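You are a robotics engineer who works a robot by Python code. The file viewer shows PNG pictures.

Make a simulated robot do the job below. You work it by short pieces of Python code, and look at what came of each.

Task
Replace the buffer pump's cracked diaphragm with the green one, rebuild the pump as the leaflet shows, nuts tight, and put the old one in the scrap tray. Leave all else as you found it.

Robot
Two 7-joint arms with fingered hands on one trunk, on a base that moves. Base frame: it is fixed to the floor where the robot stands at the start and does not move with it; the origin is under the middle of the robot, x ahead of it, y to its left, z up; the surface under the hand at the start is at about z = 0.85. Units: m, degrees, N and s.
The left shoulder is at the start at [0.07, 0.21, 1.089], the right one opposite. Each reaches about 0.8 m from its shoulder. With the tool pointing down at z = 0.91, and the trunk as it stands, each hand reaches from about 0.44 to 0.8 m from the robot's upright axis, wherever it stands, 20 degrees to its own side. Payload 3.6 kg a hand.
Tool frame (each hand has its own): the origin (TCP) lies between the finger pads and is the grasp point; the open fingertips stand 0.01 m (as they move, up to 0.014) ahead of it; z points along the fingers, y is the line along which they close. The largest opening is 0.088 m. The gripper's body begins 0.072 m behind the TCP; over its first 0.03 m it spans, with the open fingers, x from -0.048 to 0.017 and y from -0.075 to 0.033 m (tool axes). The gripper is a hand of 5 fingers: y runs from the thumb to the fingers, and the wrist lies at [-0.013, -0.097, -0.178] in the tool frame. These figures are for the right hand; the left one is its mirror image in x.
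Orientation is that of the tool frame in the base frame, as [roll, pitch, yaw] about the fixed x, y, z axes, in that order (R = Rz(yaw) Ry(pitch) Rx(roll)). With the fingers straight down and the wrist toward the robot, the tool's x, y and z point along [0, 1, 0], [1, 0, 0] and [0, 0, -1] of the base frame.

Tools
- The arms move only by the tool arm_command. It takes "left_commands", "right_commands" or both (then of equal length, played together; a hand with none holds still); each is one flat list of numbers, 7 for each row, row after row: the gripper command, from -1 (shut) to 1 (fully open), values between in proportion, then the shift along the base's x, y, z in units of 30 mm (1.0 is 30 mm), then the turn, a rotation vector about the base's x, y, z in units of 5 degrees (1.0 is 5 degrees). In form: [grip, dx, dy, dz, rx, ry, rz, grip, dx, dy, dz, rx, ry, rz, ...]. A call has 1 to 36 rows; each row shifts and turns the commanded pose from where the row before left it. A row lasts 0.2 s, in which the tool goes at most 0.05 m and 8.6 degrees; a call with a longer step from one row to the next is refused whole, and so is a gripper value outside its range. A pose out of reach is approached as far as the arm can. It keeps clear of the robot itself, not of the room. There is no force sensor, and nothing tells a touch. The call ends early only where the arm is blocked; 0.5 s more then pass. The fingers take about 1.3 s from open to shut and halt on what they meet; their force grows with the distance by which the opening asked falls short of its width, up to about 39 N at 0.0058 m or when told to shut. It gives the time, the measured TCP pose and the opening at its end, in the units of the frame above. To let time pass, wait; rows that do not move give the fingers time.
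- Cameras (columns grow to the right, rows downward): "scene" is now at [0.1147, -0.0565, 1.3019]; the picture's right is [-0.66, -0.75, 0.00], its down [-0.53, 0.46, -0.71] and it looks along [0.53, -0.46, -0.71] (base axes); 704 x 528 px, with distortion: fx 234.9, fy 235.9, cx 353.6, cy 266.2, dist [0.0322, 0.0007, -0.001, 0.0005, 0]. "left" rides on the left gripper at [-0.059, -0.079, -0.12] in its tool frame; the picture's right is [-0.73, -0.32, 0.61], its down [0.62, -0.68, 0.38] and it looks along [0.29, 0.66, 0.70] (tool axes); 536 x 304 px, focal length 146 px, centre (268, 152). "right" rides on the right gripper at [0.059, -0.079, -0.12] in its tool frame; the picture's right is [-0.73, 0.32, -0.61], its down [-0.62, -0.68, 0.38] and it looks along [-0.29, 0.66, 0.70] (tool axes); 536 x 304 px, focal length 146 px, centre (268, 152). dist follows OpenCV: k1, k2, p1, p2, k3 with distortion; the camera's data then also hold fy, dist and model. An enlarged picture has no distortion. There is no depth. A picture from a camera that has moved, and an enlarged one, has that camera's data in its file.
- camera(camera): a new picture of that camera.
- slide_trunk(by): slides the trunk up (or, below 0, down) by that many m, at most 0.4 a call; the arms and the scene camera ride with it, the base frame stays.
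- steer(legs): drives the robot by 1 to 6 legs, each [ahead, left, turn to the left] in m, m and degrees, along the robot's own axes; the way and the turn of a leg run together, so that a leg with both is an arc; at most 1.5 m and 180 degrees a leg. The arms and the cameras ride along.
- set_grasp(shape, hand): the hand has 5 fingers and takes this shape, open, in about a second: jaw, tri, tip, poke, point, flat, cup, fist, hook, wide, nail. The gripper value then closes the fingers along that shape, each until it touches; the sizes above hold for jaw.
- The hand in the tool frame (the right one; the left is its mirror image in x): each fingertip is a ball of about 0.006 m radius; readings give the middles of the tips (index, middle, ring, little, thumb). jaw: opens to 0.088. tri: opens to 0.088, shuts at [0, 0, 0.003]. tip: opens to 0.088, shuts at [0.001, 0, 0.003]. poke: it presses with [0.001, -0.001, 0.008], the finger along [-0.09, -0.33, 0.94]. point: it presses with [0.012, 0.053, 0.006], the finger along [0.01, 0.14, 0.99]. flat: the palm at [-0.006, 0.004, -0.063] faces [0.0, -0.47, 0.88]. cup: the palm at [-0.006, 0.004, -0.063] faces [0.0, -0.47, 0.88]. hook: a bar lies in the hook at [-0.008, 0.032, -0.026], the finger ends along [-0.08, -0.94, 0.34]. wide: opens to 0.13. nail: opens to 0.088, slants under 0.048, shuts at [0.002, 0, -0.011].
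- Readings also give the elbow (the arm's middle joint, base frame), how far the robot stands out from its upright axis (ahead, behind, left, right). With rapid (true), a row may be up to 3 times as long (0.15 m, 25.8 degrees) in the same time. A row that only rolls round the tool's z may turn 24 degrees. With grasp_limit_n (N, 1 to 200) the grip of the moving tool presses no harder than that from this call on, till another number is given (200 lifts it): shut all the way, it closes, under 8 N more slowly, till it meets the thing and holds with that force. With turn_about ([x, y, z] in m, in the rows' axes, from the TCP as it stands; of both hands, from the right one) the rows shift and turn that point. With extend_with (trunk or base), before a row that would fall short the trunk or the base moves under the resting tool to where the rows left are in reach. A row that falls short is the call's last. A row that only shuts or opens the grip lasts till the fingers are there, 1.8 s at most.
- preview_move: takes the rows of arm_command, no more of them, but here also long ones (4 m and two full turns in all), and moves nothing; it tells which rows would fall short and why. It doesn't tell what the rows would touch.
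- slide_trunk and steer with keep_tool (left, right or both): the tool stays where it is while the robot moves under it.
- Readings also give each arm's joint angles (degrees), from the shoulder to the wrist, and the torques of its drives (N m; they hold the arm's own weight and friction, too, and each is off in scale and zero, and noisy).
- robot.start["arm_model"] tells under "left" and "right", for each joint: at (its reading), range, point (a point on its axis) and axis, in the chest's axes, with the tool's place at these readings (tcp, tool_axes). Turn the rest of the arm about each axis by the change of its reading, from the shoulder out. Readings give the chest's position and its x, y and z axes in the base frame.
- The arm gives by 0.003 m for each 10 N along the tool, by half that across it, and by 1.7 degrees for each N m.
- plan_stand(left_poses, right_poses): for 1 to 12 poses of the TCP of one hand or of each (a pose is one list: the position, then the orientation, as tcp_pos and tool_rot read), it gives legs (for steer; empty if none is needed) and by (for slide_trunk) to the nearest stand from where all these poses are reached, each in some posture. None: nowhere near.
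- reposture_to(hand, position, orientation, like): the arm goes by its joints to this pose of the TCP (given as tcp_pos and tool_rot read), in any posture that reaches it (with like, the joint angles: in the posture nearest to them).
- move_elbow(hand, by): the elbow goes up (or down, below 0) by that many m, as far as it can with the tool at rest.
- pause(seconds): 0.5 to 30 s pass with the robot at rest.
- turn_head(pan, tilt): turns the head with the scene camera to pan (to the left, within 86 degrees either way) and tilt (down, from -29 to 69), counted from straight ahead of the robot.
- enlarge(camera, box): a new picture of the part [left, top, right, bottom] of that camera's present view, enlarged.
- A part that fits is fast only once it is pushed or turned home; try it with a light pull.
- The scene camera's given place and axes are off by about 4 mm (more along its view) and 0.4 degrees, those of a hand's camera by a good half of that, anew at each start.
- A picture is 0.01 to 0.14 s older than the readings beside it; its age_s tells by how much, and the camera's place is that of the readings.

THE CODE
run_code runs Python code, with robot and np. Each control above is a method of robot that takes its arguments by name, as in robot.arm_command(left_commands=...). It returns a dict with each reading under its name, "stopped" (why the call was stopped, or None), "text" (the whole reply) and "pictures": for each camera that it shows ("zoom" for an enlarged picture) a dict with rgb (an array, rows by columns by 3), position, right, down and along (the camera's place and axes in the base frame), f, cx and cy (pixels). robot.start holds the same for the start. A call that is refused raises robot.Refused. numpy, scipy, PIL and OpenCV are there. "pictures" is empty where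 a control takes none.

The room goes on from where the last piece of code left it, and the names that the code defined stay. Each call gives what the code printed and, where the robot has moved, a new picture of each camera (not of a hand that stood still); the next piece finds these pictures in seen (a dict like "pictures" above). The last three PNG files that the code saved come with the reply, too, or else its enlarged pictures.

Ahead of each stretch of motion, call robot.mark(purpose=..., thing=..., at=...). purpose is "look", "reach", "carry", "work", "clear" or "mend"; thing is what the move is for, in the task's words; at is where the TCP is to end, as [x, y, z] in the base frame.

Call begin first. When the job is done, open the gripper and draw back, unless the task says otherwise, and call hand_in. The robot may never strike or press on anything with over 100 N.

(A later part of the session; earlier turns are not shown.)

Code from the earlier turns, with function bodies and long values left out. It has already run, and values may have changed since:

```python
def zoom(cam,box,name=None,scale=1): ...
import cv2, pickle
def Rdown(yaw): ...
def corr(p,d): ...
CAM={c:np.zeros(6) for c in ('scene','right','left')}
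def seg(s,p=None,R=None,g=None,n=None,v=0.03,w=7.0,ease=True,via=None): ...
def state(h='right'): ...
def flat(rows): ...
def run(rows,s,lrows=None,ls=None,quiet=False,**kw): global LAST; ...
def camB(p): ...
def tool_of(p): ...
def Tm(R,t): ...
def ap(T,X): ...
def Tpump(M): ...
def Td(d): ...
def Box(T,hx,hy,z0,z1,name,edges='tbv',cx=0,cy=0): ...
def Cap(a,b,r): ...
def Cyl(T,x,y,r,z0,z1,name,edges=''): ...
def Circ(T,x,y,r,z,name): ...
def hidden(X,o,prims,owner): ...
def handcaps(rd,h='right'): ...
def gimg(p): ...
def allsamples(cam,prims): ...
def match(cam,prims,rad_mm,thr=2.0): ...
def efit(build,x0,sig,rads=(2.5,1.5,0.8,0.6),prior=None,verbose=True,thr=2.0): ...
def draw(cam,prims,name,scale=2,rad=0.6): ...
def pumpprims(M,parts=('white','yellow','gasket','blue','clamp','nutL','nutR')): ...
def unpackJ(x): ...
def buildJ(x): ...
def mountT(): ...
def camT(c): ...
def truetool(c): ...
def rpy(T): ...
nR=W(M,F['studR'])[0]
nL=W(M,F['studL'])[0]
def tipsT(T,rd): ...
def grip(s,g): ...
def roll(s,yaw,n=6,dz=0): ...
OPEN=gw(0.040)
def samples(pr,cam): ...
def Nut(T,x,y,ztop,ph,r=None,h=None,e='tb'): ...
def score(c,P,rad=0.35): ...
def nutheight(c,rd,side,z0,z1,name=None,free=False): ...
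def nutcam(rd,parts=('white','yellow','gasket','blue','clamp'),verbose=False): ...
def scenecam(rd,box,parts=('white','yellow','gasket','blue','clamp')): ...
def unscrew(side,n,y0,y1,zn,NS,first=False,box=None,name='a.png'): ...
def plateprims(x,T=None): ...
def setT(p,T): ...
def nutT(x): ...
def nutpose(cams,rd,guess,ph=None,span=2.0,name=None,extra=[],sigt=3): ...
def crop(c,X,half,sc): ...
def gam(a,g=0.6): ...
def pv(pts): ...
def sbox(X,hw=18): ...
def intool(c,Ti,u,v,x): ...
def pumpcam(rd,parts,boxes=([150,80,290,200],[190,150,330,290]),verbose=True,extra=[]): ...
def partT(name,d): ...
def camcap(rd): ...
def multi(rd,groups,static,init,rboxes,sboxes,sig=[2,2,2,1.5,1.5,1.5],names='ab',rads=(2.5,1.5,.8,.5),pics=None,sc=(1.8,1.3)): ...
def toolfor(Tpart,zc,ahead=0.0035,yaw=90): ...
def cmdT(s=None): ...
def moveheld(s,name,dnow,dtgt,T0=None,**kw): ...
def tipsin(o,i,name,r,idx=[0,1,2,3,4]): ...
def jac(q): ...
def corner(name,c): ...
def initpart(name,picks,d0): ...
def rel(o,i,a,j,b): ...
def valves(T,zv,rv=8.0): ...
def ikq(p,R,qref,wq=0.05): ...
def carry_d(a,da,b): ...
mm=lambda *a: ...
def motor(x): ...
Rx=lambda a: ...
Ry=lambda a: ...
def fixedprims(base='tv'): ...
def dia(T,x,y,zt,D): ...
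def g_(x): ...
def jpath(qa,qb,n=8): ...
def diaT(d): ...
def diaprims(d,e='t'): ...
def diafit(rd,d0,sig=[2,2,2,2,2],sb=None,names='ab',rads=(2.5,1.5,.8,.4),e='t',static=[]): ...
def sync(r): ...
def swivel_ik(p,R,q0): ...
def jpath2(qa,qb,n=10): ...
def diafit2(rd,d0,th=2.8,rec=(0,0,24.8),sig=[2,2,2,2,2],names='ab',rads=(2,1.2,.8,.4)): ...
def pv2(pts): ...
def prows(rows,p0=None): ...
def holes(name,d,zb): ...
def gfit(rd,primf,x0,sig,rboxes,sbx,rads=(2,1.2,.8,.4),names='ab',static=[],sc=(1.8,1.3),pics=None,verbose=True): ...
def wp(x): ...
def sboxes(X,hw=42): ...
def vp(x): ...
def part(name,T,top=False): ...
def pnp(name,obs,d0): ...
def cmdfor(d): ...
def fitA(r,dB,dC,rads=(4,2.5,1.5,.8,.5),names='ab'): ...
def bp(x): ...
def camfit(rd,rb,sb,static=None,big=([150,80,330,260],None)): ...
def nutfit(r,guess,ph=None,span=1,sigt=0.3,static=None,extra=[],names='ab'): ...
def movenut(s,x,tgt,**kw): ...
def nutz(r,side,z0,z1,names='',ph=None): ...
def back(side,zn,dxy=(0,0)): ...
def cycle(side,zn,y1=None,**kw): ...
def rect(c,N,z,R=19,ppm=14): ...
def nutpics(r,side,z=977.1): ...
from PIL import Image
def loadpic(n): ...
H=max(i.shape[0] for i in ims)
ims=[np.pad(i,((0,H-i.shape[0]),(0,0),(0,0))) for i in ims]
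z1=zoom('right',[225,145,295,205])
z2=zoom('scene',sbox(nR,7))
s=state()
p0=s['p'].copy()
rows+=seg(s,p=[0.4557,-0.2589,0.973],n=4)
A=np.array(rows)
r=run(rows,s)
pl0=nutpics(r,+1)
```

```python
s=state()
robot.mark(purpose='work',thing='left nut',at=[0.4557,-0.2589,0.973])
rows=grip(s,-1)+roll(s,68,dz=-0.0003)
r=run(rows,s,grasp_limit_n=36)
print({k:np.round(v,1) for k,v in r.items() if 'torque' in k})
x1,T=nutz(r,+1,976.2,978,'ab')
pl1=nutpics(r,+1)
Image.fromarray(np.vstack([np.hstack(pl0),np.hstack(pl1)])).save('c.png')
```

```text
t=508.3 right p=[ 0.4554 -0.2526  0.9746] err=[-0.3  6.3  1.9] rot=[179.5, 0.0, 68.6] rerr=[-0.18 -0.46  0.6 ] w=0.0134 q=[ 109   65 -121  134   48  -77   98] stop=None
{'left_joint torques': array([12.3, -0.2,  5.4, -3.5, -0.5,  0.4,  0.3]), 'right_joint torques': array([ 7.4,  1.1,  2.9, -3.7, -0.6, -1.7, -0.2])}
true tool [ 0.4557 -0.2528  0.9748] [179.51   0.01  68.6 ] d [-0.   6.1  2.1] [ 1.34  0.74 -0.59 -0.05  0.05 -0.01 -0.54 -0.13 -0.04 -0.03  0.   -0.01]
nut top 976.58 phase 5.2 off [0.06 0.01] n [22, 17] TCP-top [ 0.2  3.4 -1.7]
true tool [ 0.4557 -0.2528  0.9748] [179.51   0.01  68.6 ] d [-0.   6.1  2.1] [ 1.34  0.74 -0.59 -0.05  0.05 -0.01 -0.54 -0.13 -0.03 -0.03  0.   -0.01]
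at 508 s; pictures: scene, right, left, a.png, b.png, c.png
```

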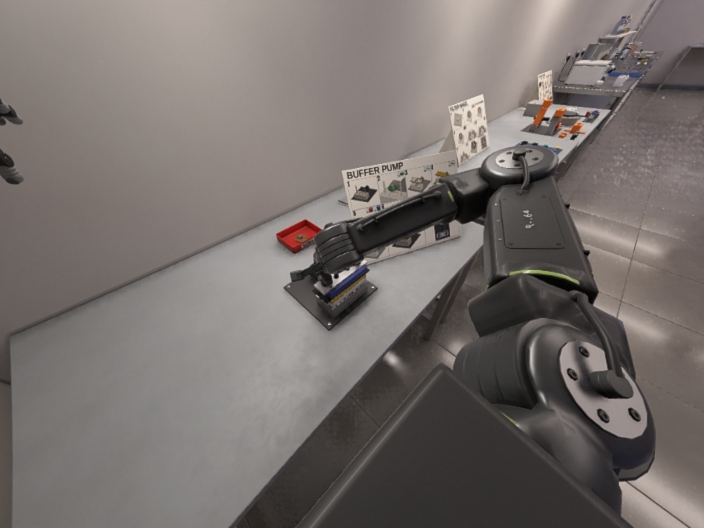

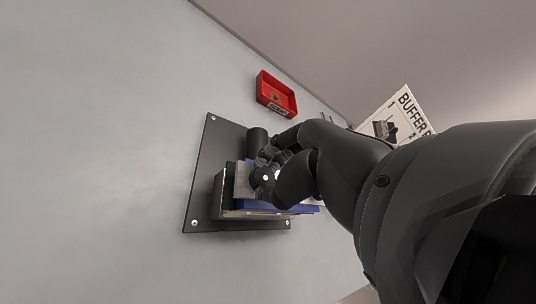

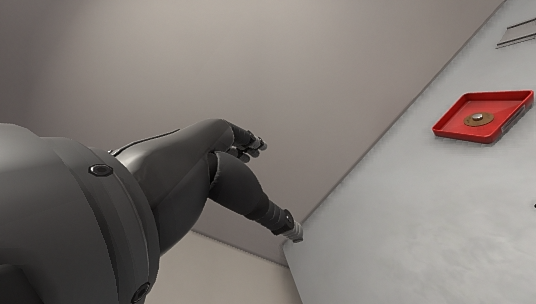

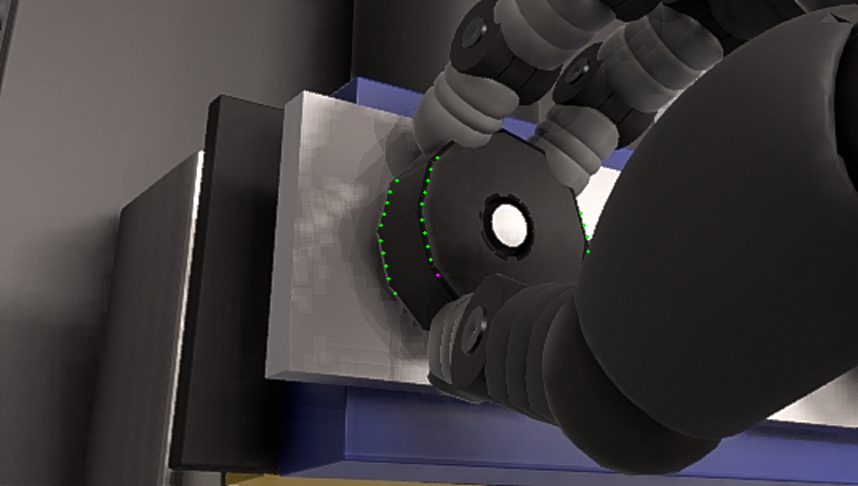

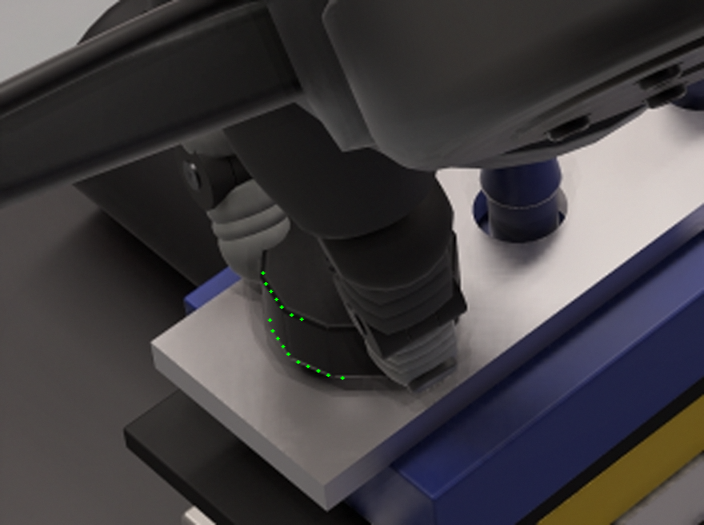

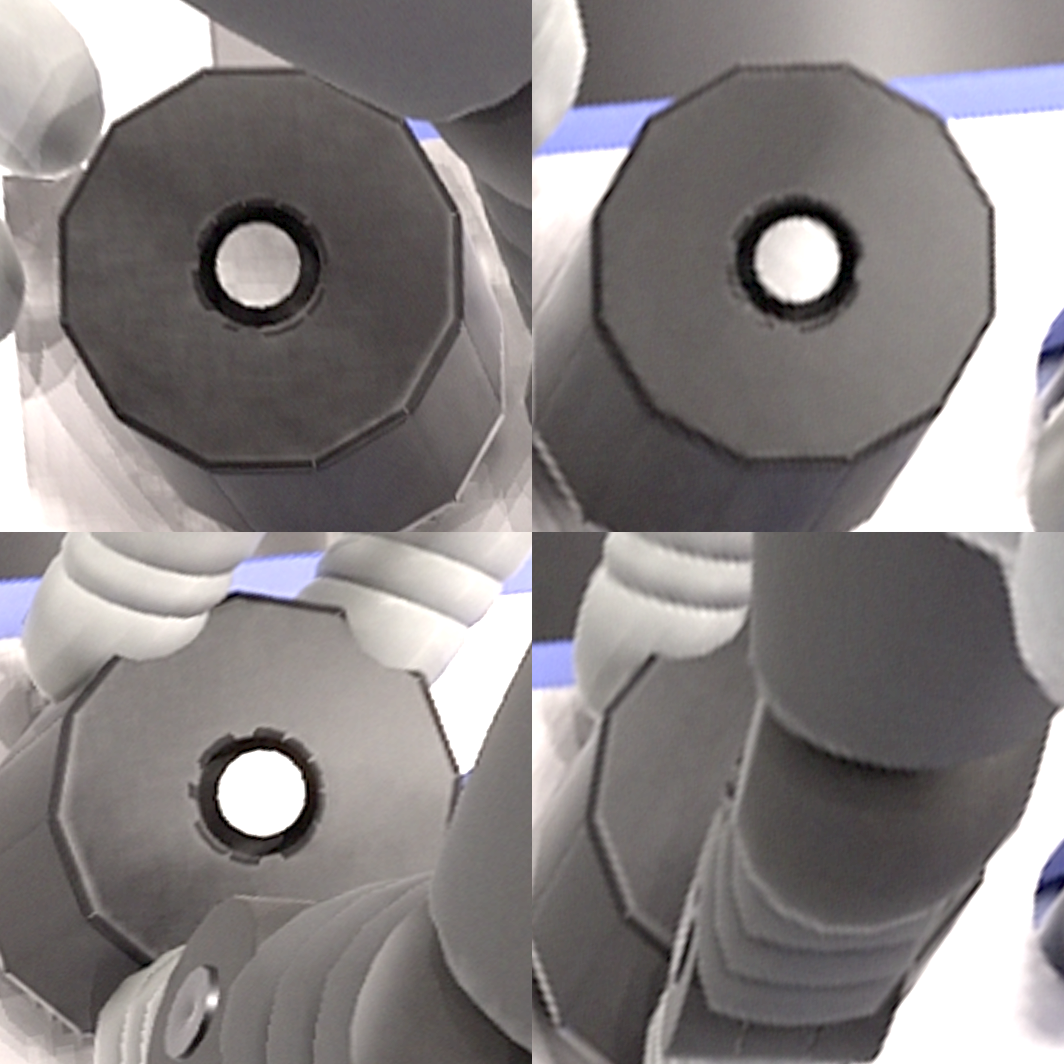

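```python
s=state()
rows=roll(s,48,n=3)
r=run(rows,s)
print({k:np.round(v,1) for k,v in r.items() if 'right_joint torque' in k})
x2,T=nutz(r,+1,976.2,978,'a')
pl2=nutpics(r,+1)
Image.fromarray(np.vstack([np.hstack(pl1),np.hstack(pl2)])).save('c.png')
```

```text
t=509.5 right p=[ 0.4557 -0.2536  0.9745] err=[0.  5.3 1.8] rot=[179.7, -0.1, 48.6] rerr=[-0.12 -0.29  0.6 ] w=0.014 q=[ 122   51 -135  131   58  -81  124] stop=None
{'right_joint torques': array([ 7.2, -2.4,  2.1, -2.1,  0. , -1.2,  0.1])}
true tool [ 0.456  -0.2535  0.9757] [179.73  -0.08  48.74] d [0.3 5.4 3. ] [ 0.36  0.2  -0.04  0.01  0.05 -0.01 -0.58 -0.15  0.15 -0.03  0.    0.  ]
nut top 977.00 phase 8.9 off [0.12 0.08] n [23, 19] TCP-top [ 0.5  2.7 -1.3]
true tool [ 0.456  -0.2535  0.9757] [179.73  -0.08  48.74] d [0.3 5.4 3. ] [ 0.36  0.2  -0.04  0.01  0.05 -0.01 -0.58 -0.15  0.16 -0.03  0.    0.  ]
at 510 s; pictures: scene, right, a.png, c.png
```

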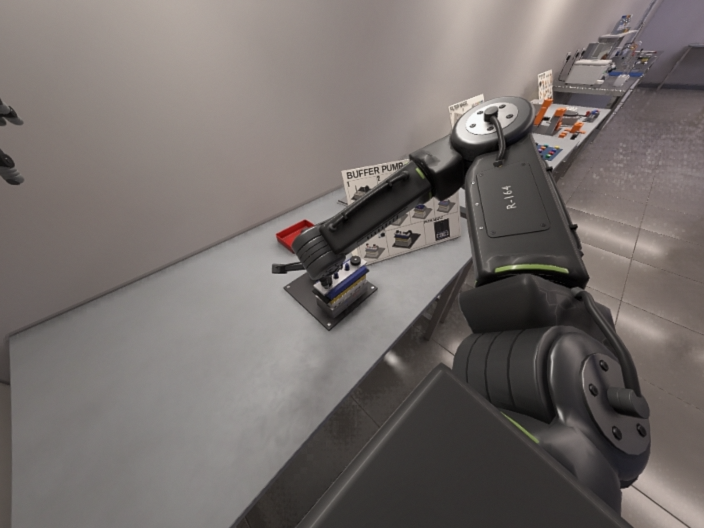

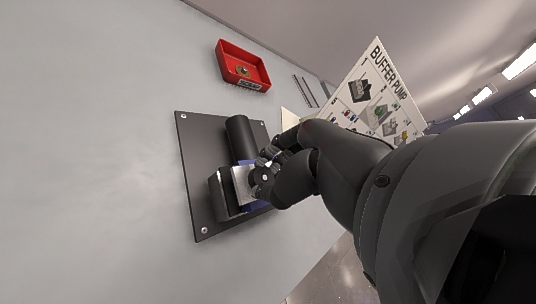

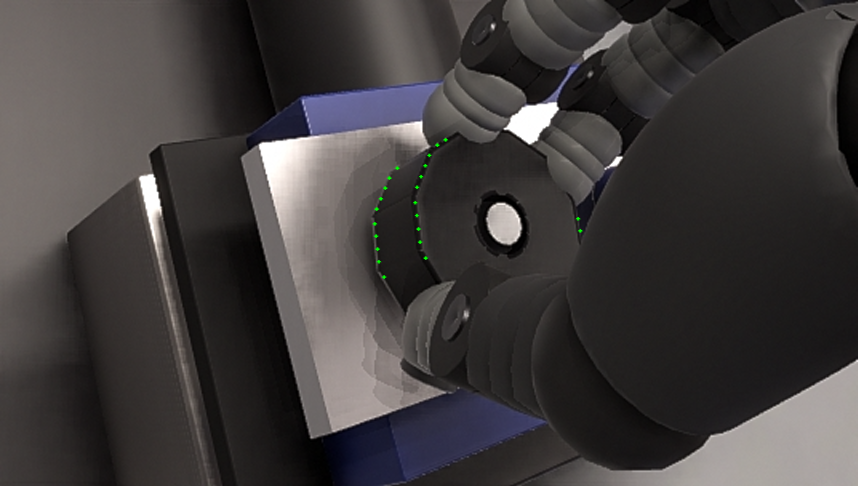

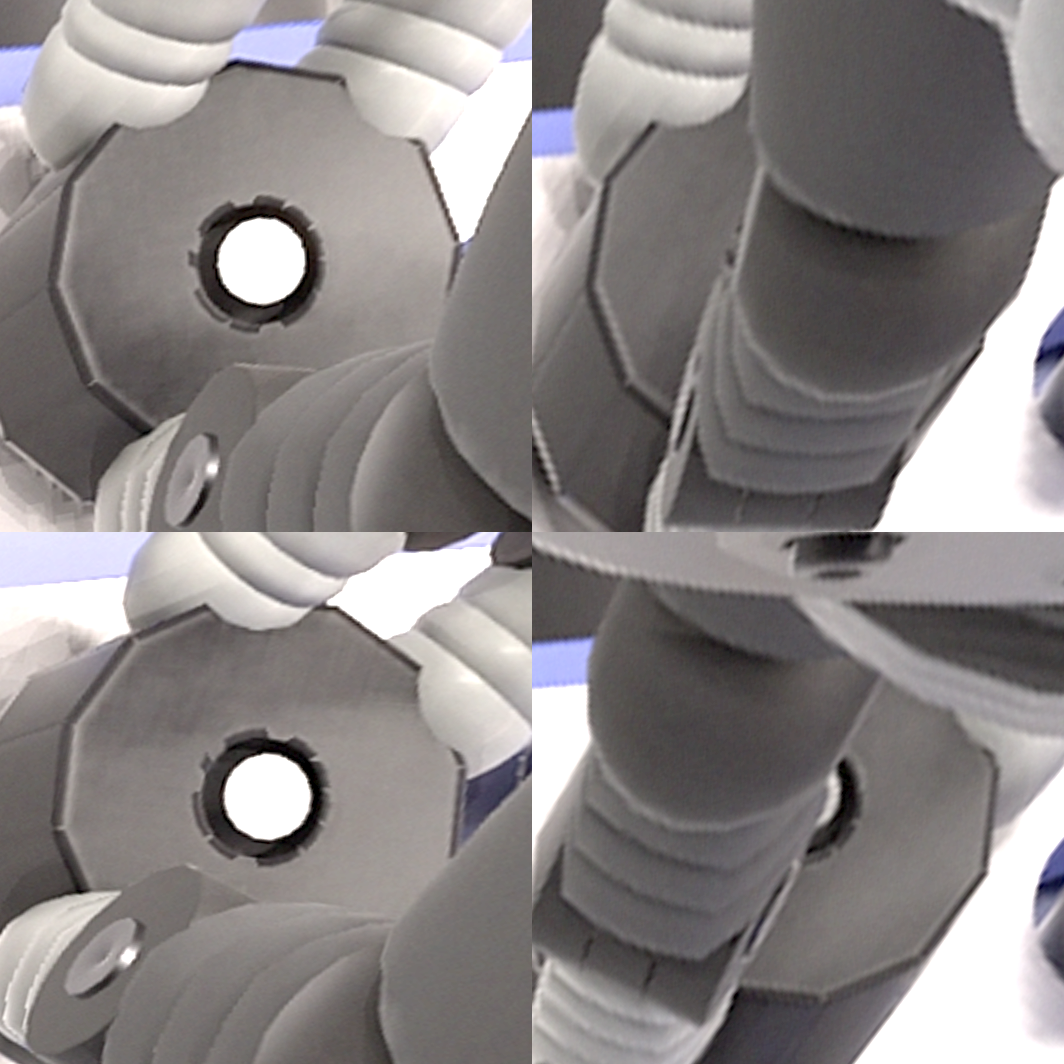

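```python
z=zoom('scene',[335,150,470,265]); Image.fromarray(z['rgb']).save('a.png')
import glob
fs=sorted(glob.glob('pics/*_zoom.png'))[:14]
ims=[cv2.resize(np.array(Image.open(f).convert('RGB')),(352,264)) for f in fs[:12]]
Image.fromarray(np.vstack([np.hstack(ims[i:i+4]) for i in (0,4,8)])).save('b.png'); print(fs[:12])
```

```text
['pics/002_zoom.png', 'pics/003_zoom.png', 'pics/004_zoom.png', 'pics/005_zoom.png', 'pics/006_zoom.png', 'pics/007_zoom.png', 'pics/008_zoom.png', 'pics/009_zoom.png', 'pics/010_zoom.png', 'pics/011_zoom.png', 'pics/012_zoom.png', 'pics/013_zoom.png']
at 510 s; pictures: a.png, b.png
```

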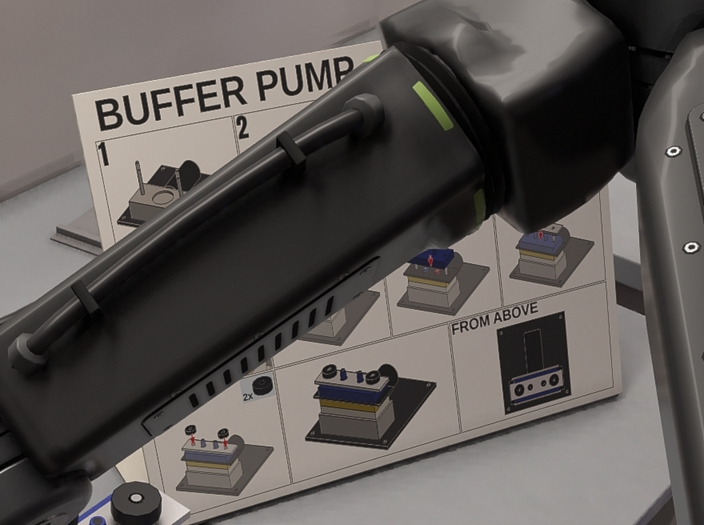

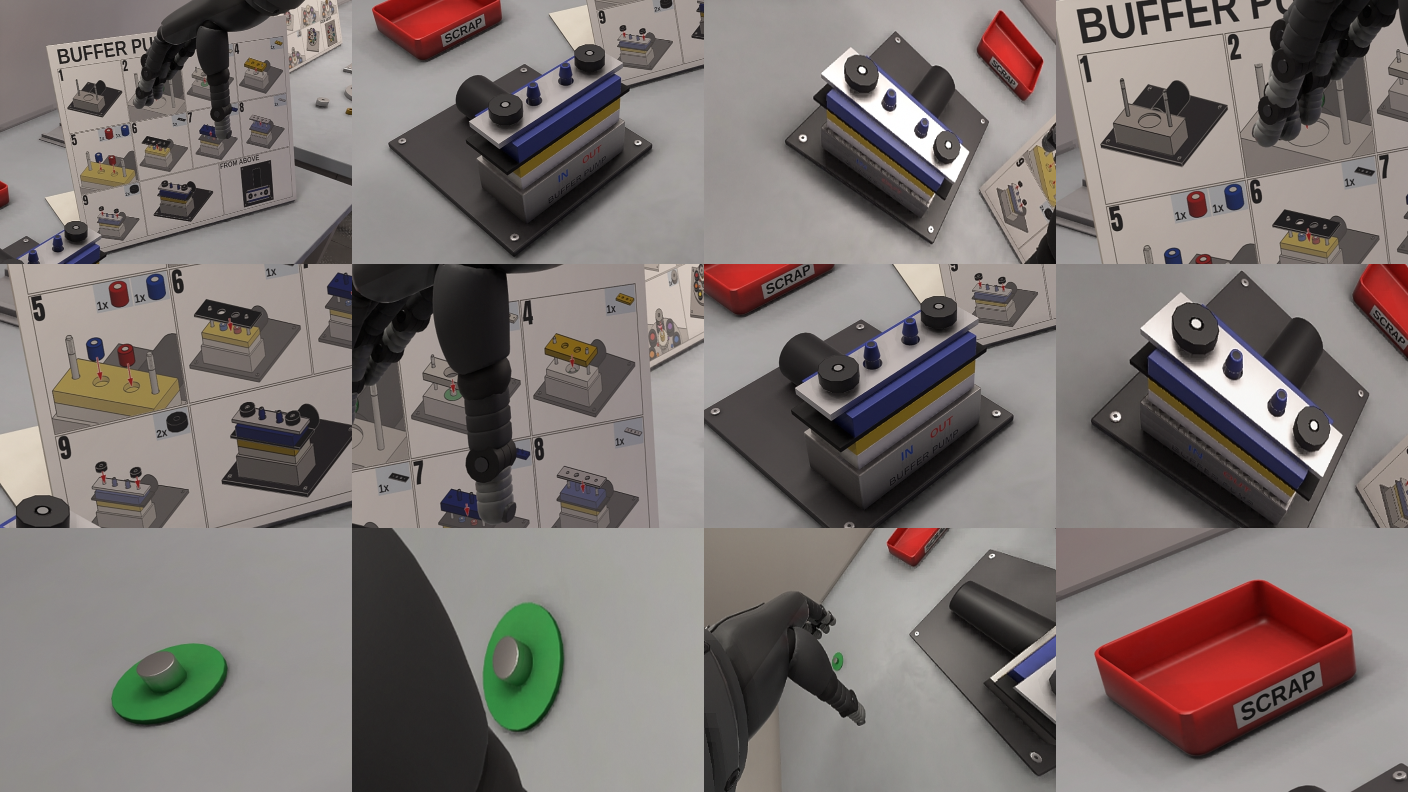

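```python
s=state()
rows=grip(s,OPEN)+roll(s,155,dz=0.9727-s['p'][2])
print(robot.preview_move(right_commands=flat(rows+grip(dict(s),-1)+roll(dict(s),48)))['text'][:80])
r=run(rows,s,quiet=True)
x3,T=nutz(r,+1,976.2,978,'a')
pl3=nutpics(r,+1)
s=state()
rows=grip(s,-1)+roll(s,68,dz=-0.0002)
r=run(rows,s)
x4,T=nutz(r,+1,976.2,978,'b')
pl4=nutpics(r,+1)
Image.fromarray(np.vstack([np.hstack(pl3),np.hstack(pl4)])).save('c.png')
```

```text
every row is in reach
right fingertips at the last pose, as now bent (base frame
true tool [ 0.4536 -0.2569  0.9749] [179.85  -0.03 154.85] d [-2.1  2.   2.2] [ 0.65 -0.23 -0.68 -0.02  0.   -0.01 -0.55  0.02  0.17 -0.01  0.01  0.01]
nut top 977.22 phase 7.0 off [0.02 0.24] n [48, 63] TCP-top [-1.8 -0.7 -2.4]
true tool [ 0.4536 -0.2568  0.9748] [179.85  -0.03 154.85] d [-2.1  2.1  2.1] [ 0.62 -0.24 -0.63 -0.02  0.   -0.02 -0.53  0.01  0.17 -0.02  0.01  0.01]
t=515.3 right p=[ 0.4548 -0.2507  0.9722] err=[-0.9  8.2 -0.3] rot=[180.0, -0.1, 69.1] rerr=[ 0.09 -0.04  1.1 ] w=0.0124 q=[ 108   65 -118  134   48  -78   97] stop=None
true tool [ 0.4553 -0.2506  0.9736] [179.97  -0.14  69.09] d [-0.4  8.3  1.1] [ 0.23 -0.84 -0.19  0.02  0.01  0.01 -0.61 -0.21 -0.01 -0.04  0.01 -0.  ]
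nut top 976.85 phase 26.7 off [-0.01 -0.1 ] n [26, 16] TCP-top [-0.2  5.6 -3.2]
true tool [ 0.4552 -0.2506  0.9736] [179.97  -0.14  69.09] d [-0.5  8.3  1.1] [ 0.22 -0.83 -0.22  0.02  0.02  0.01 -0.62 -0.21 -0.02 -0.04  0.01 -0.  ]
at 515 s; pictures: scene, right, a.png, b.png, c.png
```

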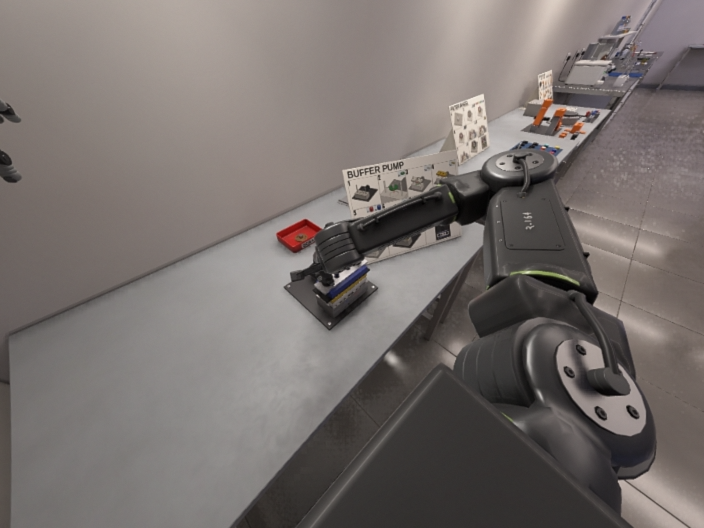

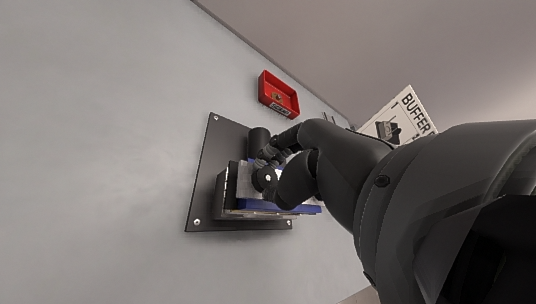

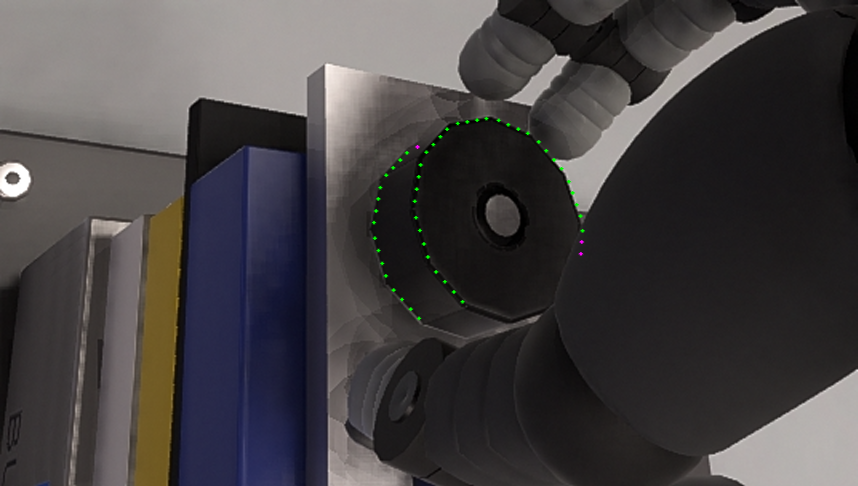

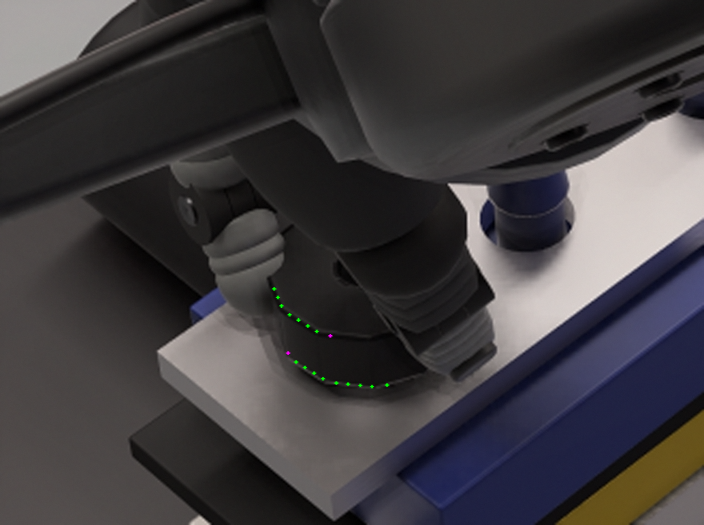

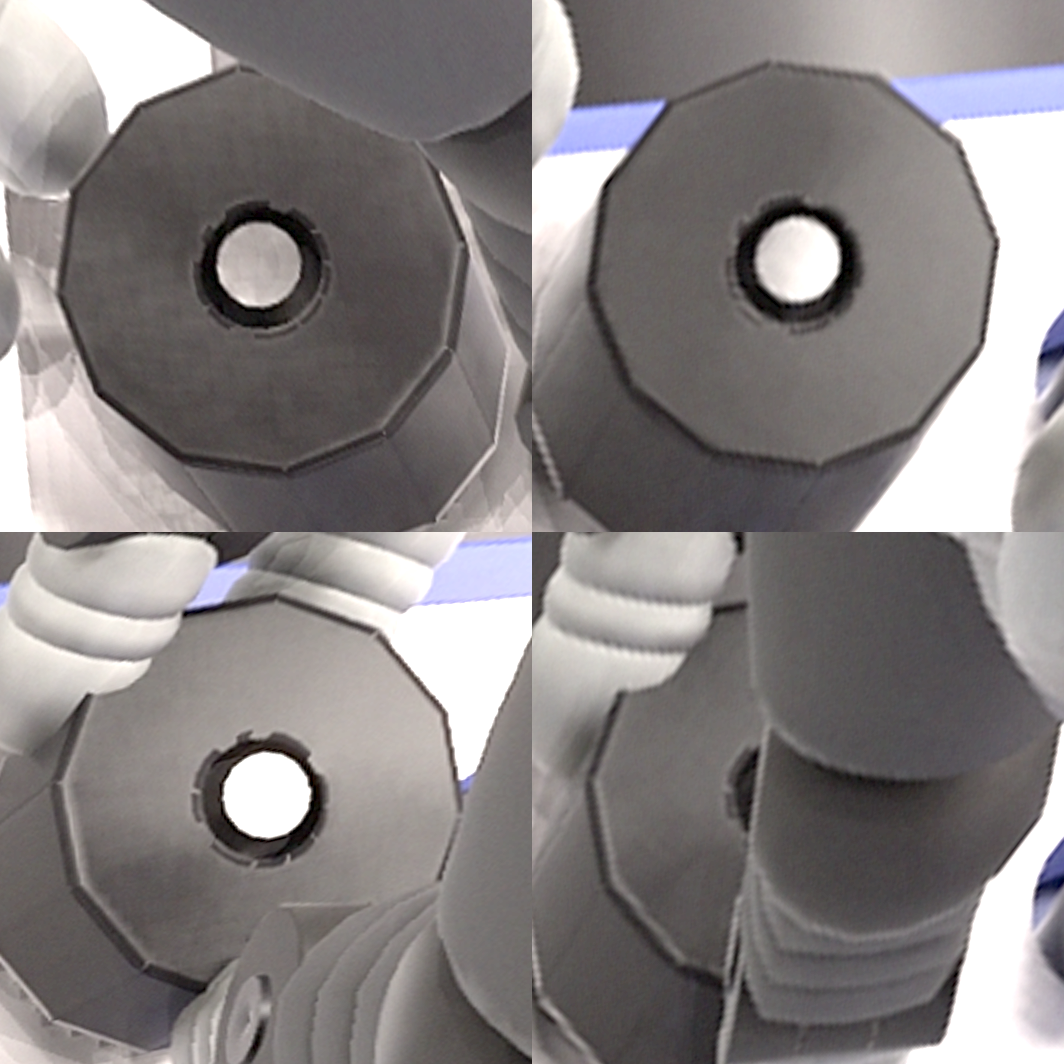

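```python
s=state()
rows=roll(s,50,n=3)
r=run(rows,s)
print({k:np.round(v,1) for k,v in r.items() if 'right_joint torque' in k})
x5,T=nutz(r,+1,976.2,978,'a')
pl5=nutpics(r,+1)
Image.fromarray(np.vstack([np.hstack(pl4),np.hstack(pl5)])).save('c.png')
```

```text
t=516.5 right p=[ 0.4582 -0.2493  0.9712] err=[ 2.5  9.6 -1.3] rot=[179.7, -0.4, 51.3] rerr=[ 0.12 -0.49  1.3 ] w=0.0123 q=[ 120   52 -134  131   56  -80  122] stop=None
{'right_joint torques': array([ 8.3,  1.5,  1.1, -2.7,  0.6, -3.1,  0. ])}
true tool [ 0.458  -0.2494  0.9728] [179.61  -0.2   51.31] d [2.3 9.5 0.3] [ 0.91 -0.04 -0.94  0.01  0.03  0.   -0.57 -0.21  0.19 -0.03  0.01  0.01]
nut top 976.89 phase 16.6 off [-0.02  0.16] n [27, 7] TCP-top [ 2.5  6.8 -4.1]
true tool [ 0.4579 -0.2494  0.9728] [179.61  -0.2   51.3 ] d [2.2 9.5 0.3] [ 0.9  -0.04 -0.94  0.01  0.03  0.   -0.57 -0.22  0.18 -0.03  0.01  0.01]
at 517 s; pictures: scene, right, a.png, c.png
```

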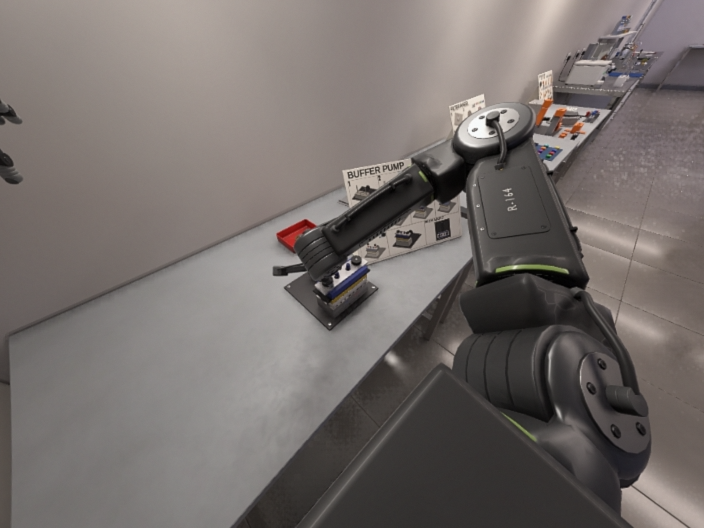

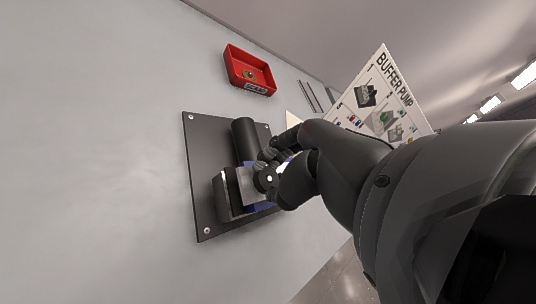

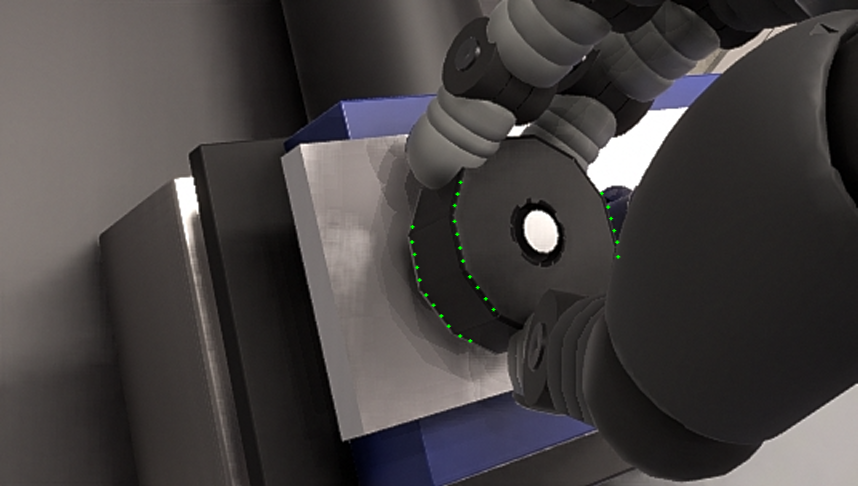

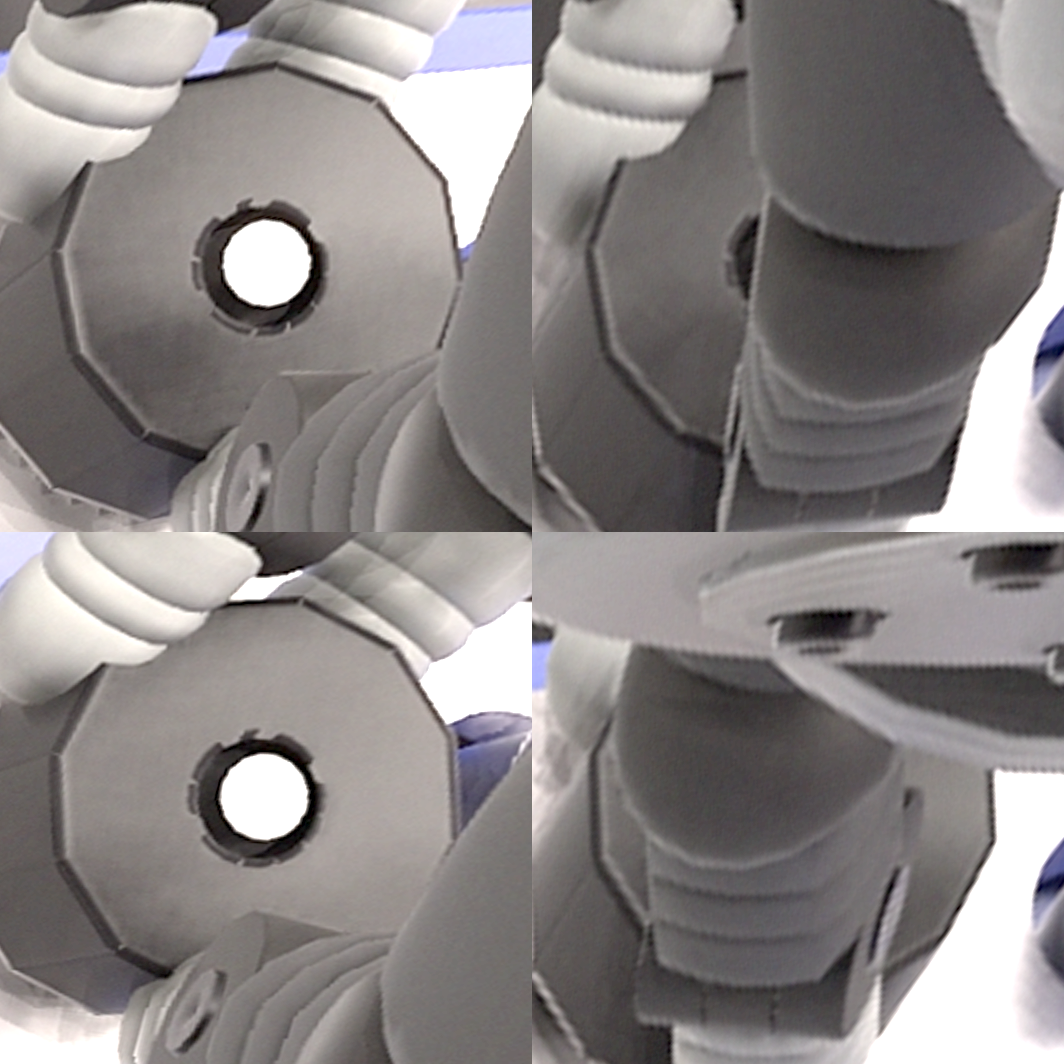

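```python
out=[]
for n,N in (('029_zoom',nL),('035_zoom',nR),('037_zoom',nR),('043_zoom',nR)):
    c=loadpic('pics/'+n)
    print({k:(v if not isinstance(v,np.ndarray) else v.shape) for k,v in c.items()})
    cam='scene' if n.startswith('035') else 'right'
    try: cc=corr(c,CAM[cam])
    except Exception as e: print(e); cc=c
    out.append(rect(cc,N,977.0))
Image.fromarray(np.vstack([np.hstack(out[:2]),np.hstack(out[2:])])).save('a.png')
fs=sorted(glob.glob('pics/*_zoom.png'))[14:62]
ims=[]
for f in fs:
    im=cv2.resize(np.array(Image.open(f).convert('RGB')),(176,120)); cv2.putText(im,f[5:8],(2,14),0,0.5,(255,255,0),1); ims.append(im)
Image.fromarray(np.vstack([np.hstack(ims[i:i+8]) for i in range(0,48,8)])).save('b.png')
```

```text
{'position': (3,), 'right': (3,), 'down': (3,), 'along': (3,), 'f': 556.4, 'cx': 857.0, 'cy': -30.4, 'age_s': 0.032, 'rgb': (304, 536, 3)}
{'position': (3,), 'right': (3,), 'down': (3,), 'along': (3,), 'f': 3867.3, 'cx': 328.9, 'cy': 854.3, 'age_s': 0.048, 'rgb': (525, 704, 3)}
{'position': (3,), 'right': (3,), 'down': (3,), 'along': (3,), 'f': 370.9, 'cx': 313.6, 'cy': 81.1, 'age_s': 0.037, 'rgb': (304, 536, 3)}
{'position': (3,), 'right': (3,), 'down': (3,), 'along': (3,), 'f': 494.6, 'cx': 295.0, 'cy': 57.4, 'age_s': 0.033, 'rgb': (304, 536, 3)}
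at 517 s; pictures: a.png, b.png
```

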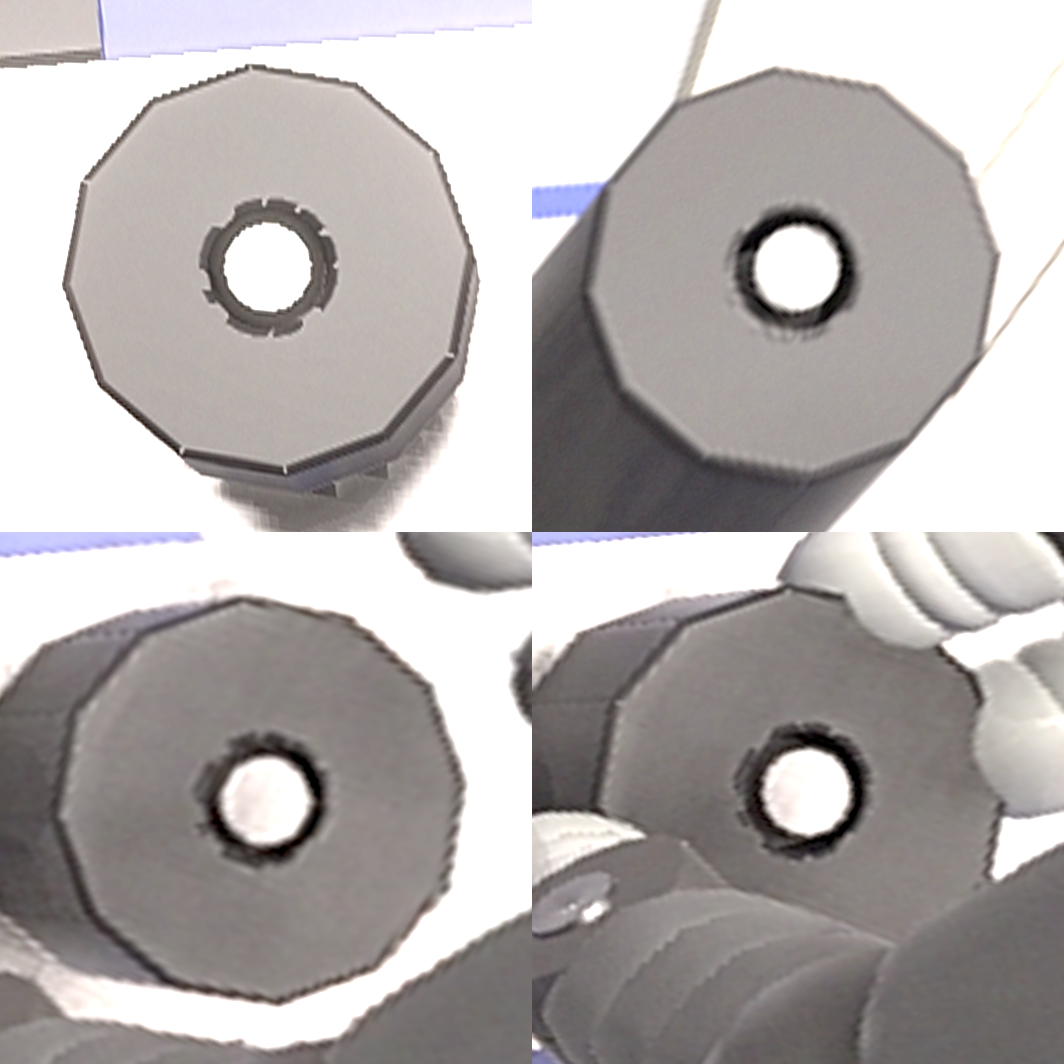

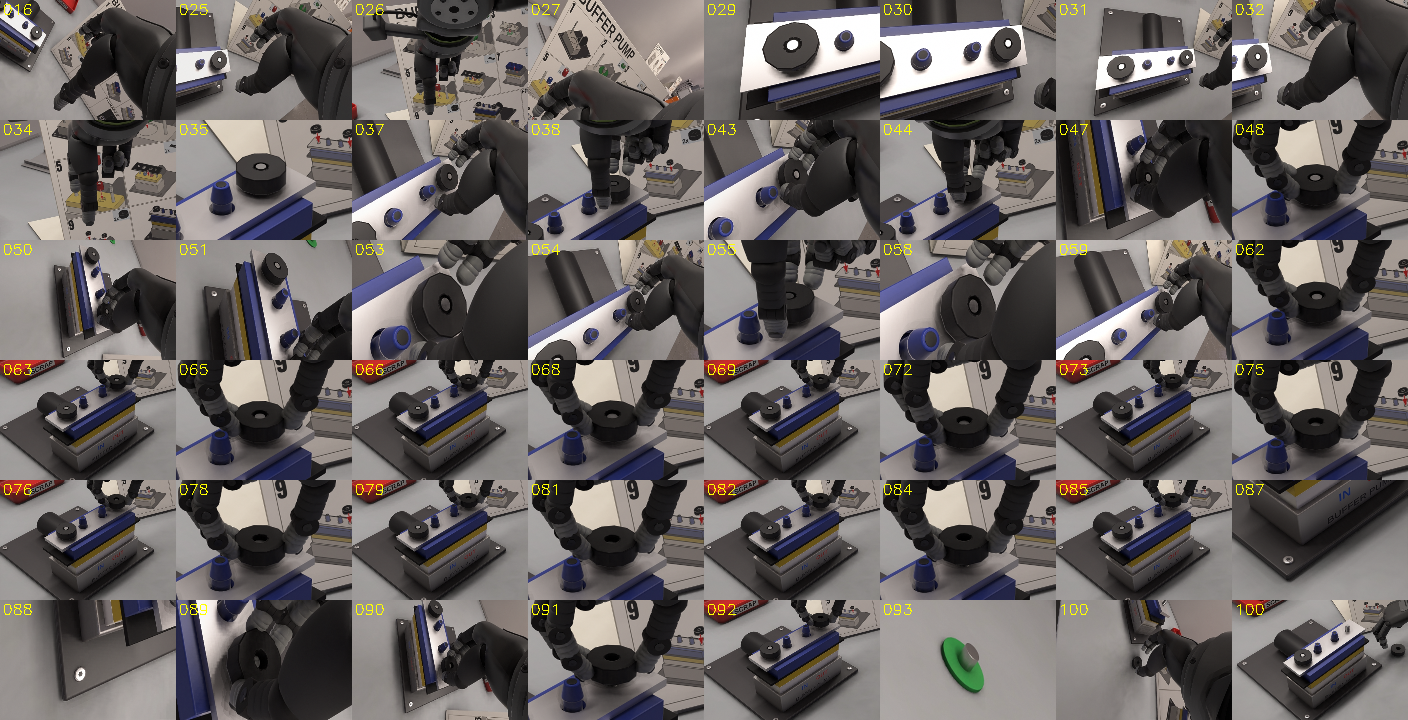

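```python
a=rect(corr(z1,CAM['right']),nR,977.0)
zz=zoom('scene',sbox(nR,7)); b=rect(corr(zz,CAM['scene']),nR,977.0)
Image.fromarray(np.hstack([a,b])).save('a.png')
Image.fromarray(zz['rgb']).save('b.png')
```

```text
at 517 s; pictures: a.png, b.png
```

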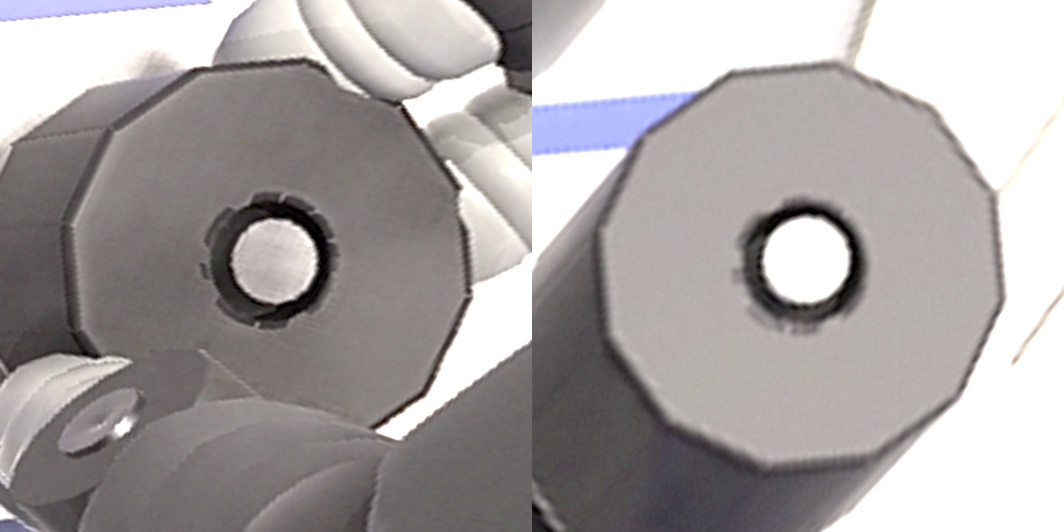

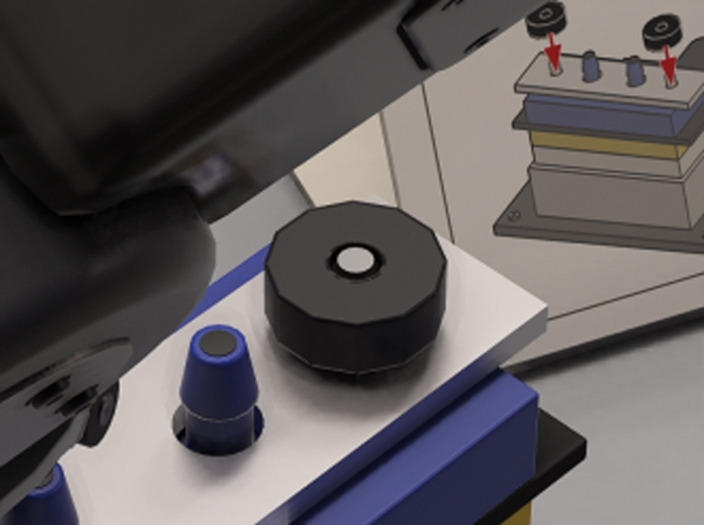

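```python
s=state()
rows=grip(s,OPEN)
p0=s['p'].copy()
rows+=seg(s,p=[p0[0],p0[1],1.005],n=3)
rows+=seg(s,p=[0.4651,-0.3611,1.005],R=Rdown(141),n=12,ease=False)
rows+=seg(s,p=[0.4651,-0.3611,0.9727],n=4)
s2=dict(s)
print(np.abs(np.array(rows)).max(0))
pv=robot.preview_move(right_commands=flat(rows+grip(s2,-1)+roll(s2,37)))['text']; print(pv[:80])
if pv.startswith('every row'):
    robot.mark(purpose='reach',thing='right nut',at=[0.4651,-0.3611,0.9727])
    r=run(rows,s)
    x6,T=nutz(r,-1,976.2,978,'ab')
    pr0=nutpics(r,-1)
    Image.fromarray(np.hstack(pr0)).save('c.png')
```

```text
[0.0909 0.0261 0.2839 0.4574 0.     0.     1.5167]
every row is in reach
right fingertips at the last pose, as now bent (base frame
t=522.0 right p=[ 0.4642 -0.3577  0.9751] err=[-0.9  3.4  2.4] rot=[-179.8, 0.1, 140.8] rerr=[-0.22  0.05 -0.2 ] w=0.0402 q=[ 116   83 -125  105  114  -50  -41] stop=None
true tool [ 0.4643 -0.358   0.9752] [-179.87    0.18  140.77] d [-0.8  3.1  2.5] [ 0.11 -0.13 -0.74  0.03 -0.01  0.02 -0.58 -0.14  0.18 -0.03  0.01  0.02]
nut top 977.24 phase 20.2 off [0.02 0.28] n [49, 64] TCP-top [ 0.3  1.2 -2.1]
true tool [ 0.4643 -0.358   0.9752] [-179.87    0.18  140.77] d [-0.8  3.1  2.5] [ 0.12 -0.13 -0.74  0.03 -0.01  0.02 -0.59 -0.13  0.18 -0.03  0.01  0.02]
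at 522 s; pictures: scene, right, left, a.png, b.png, c.png
```

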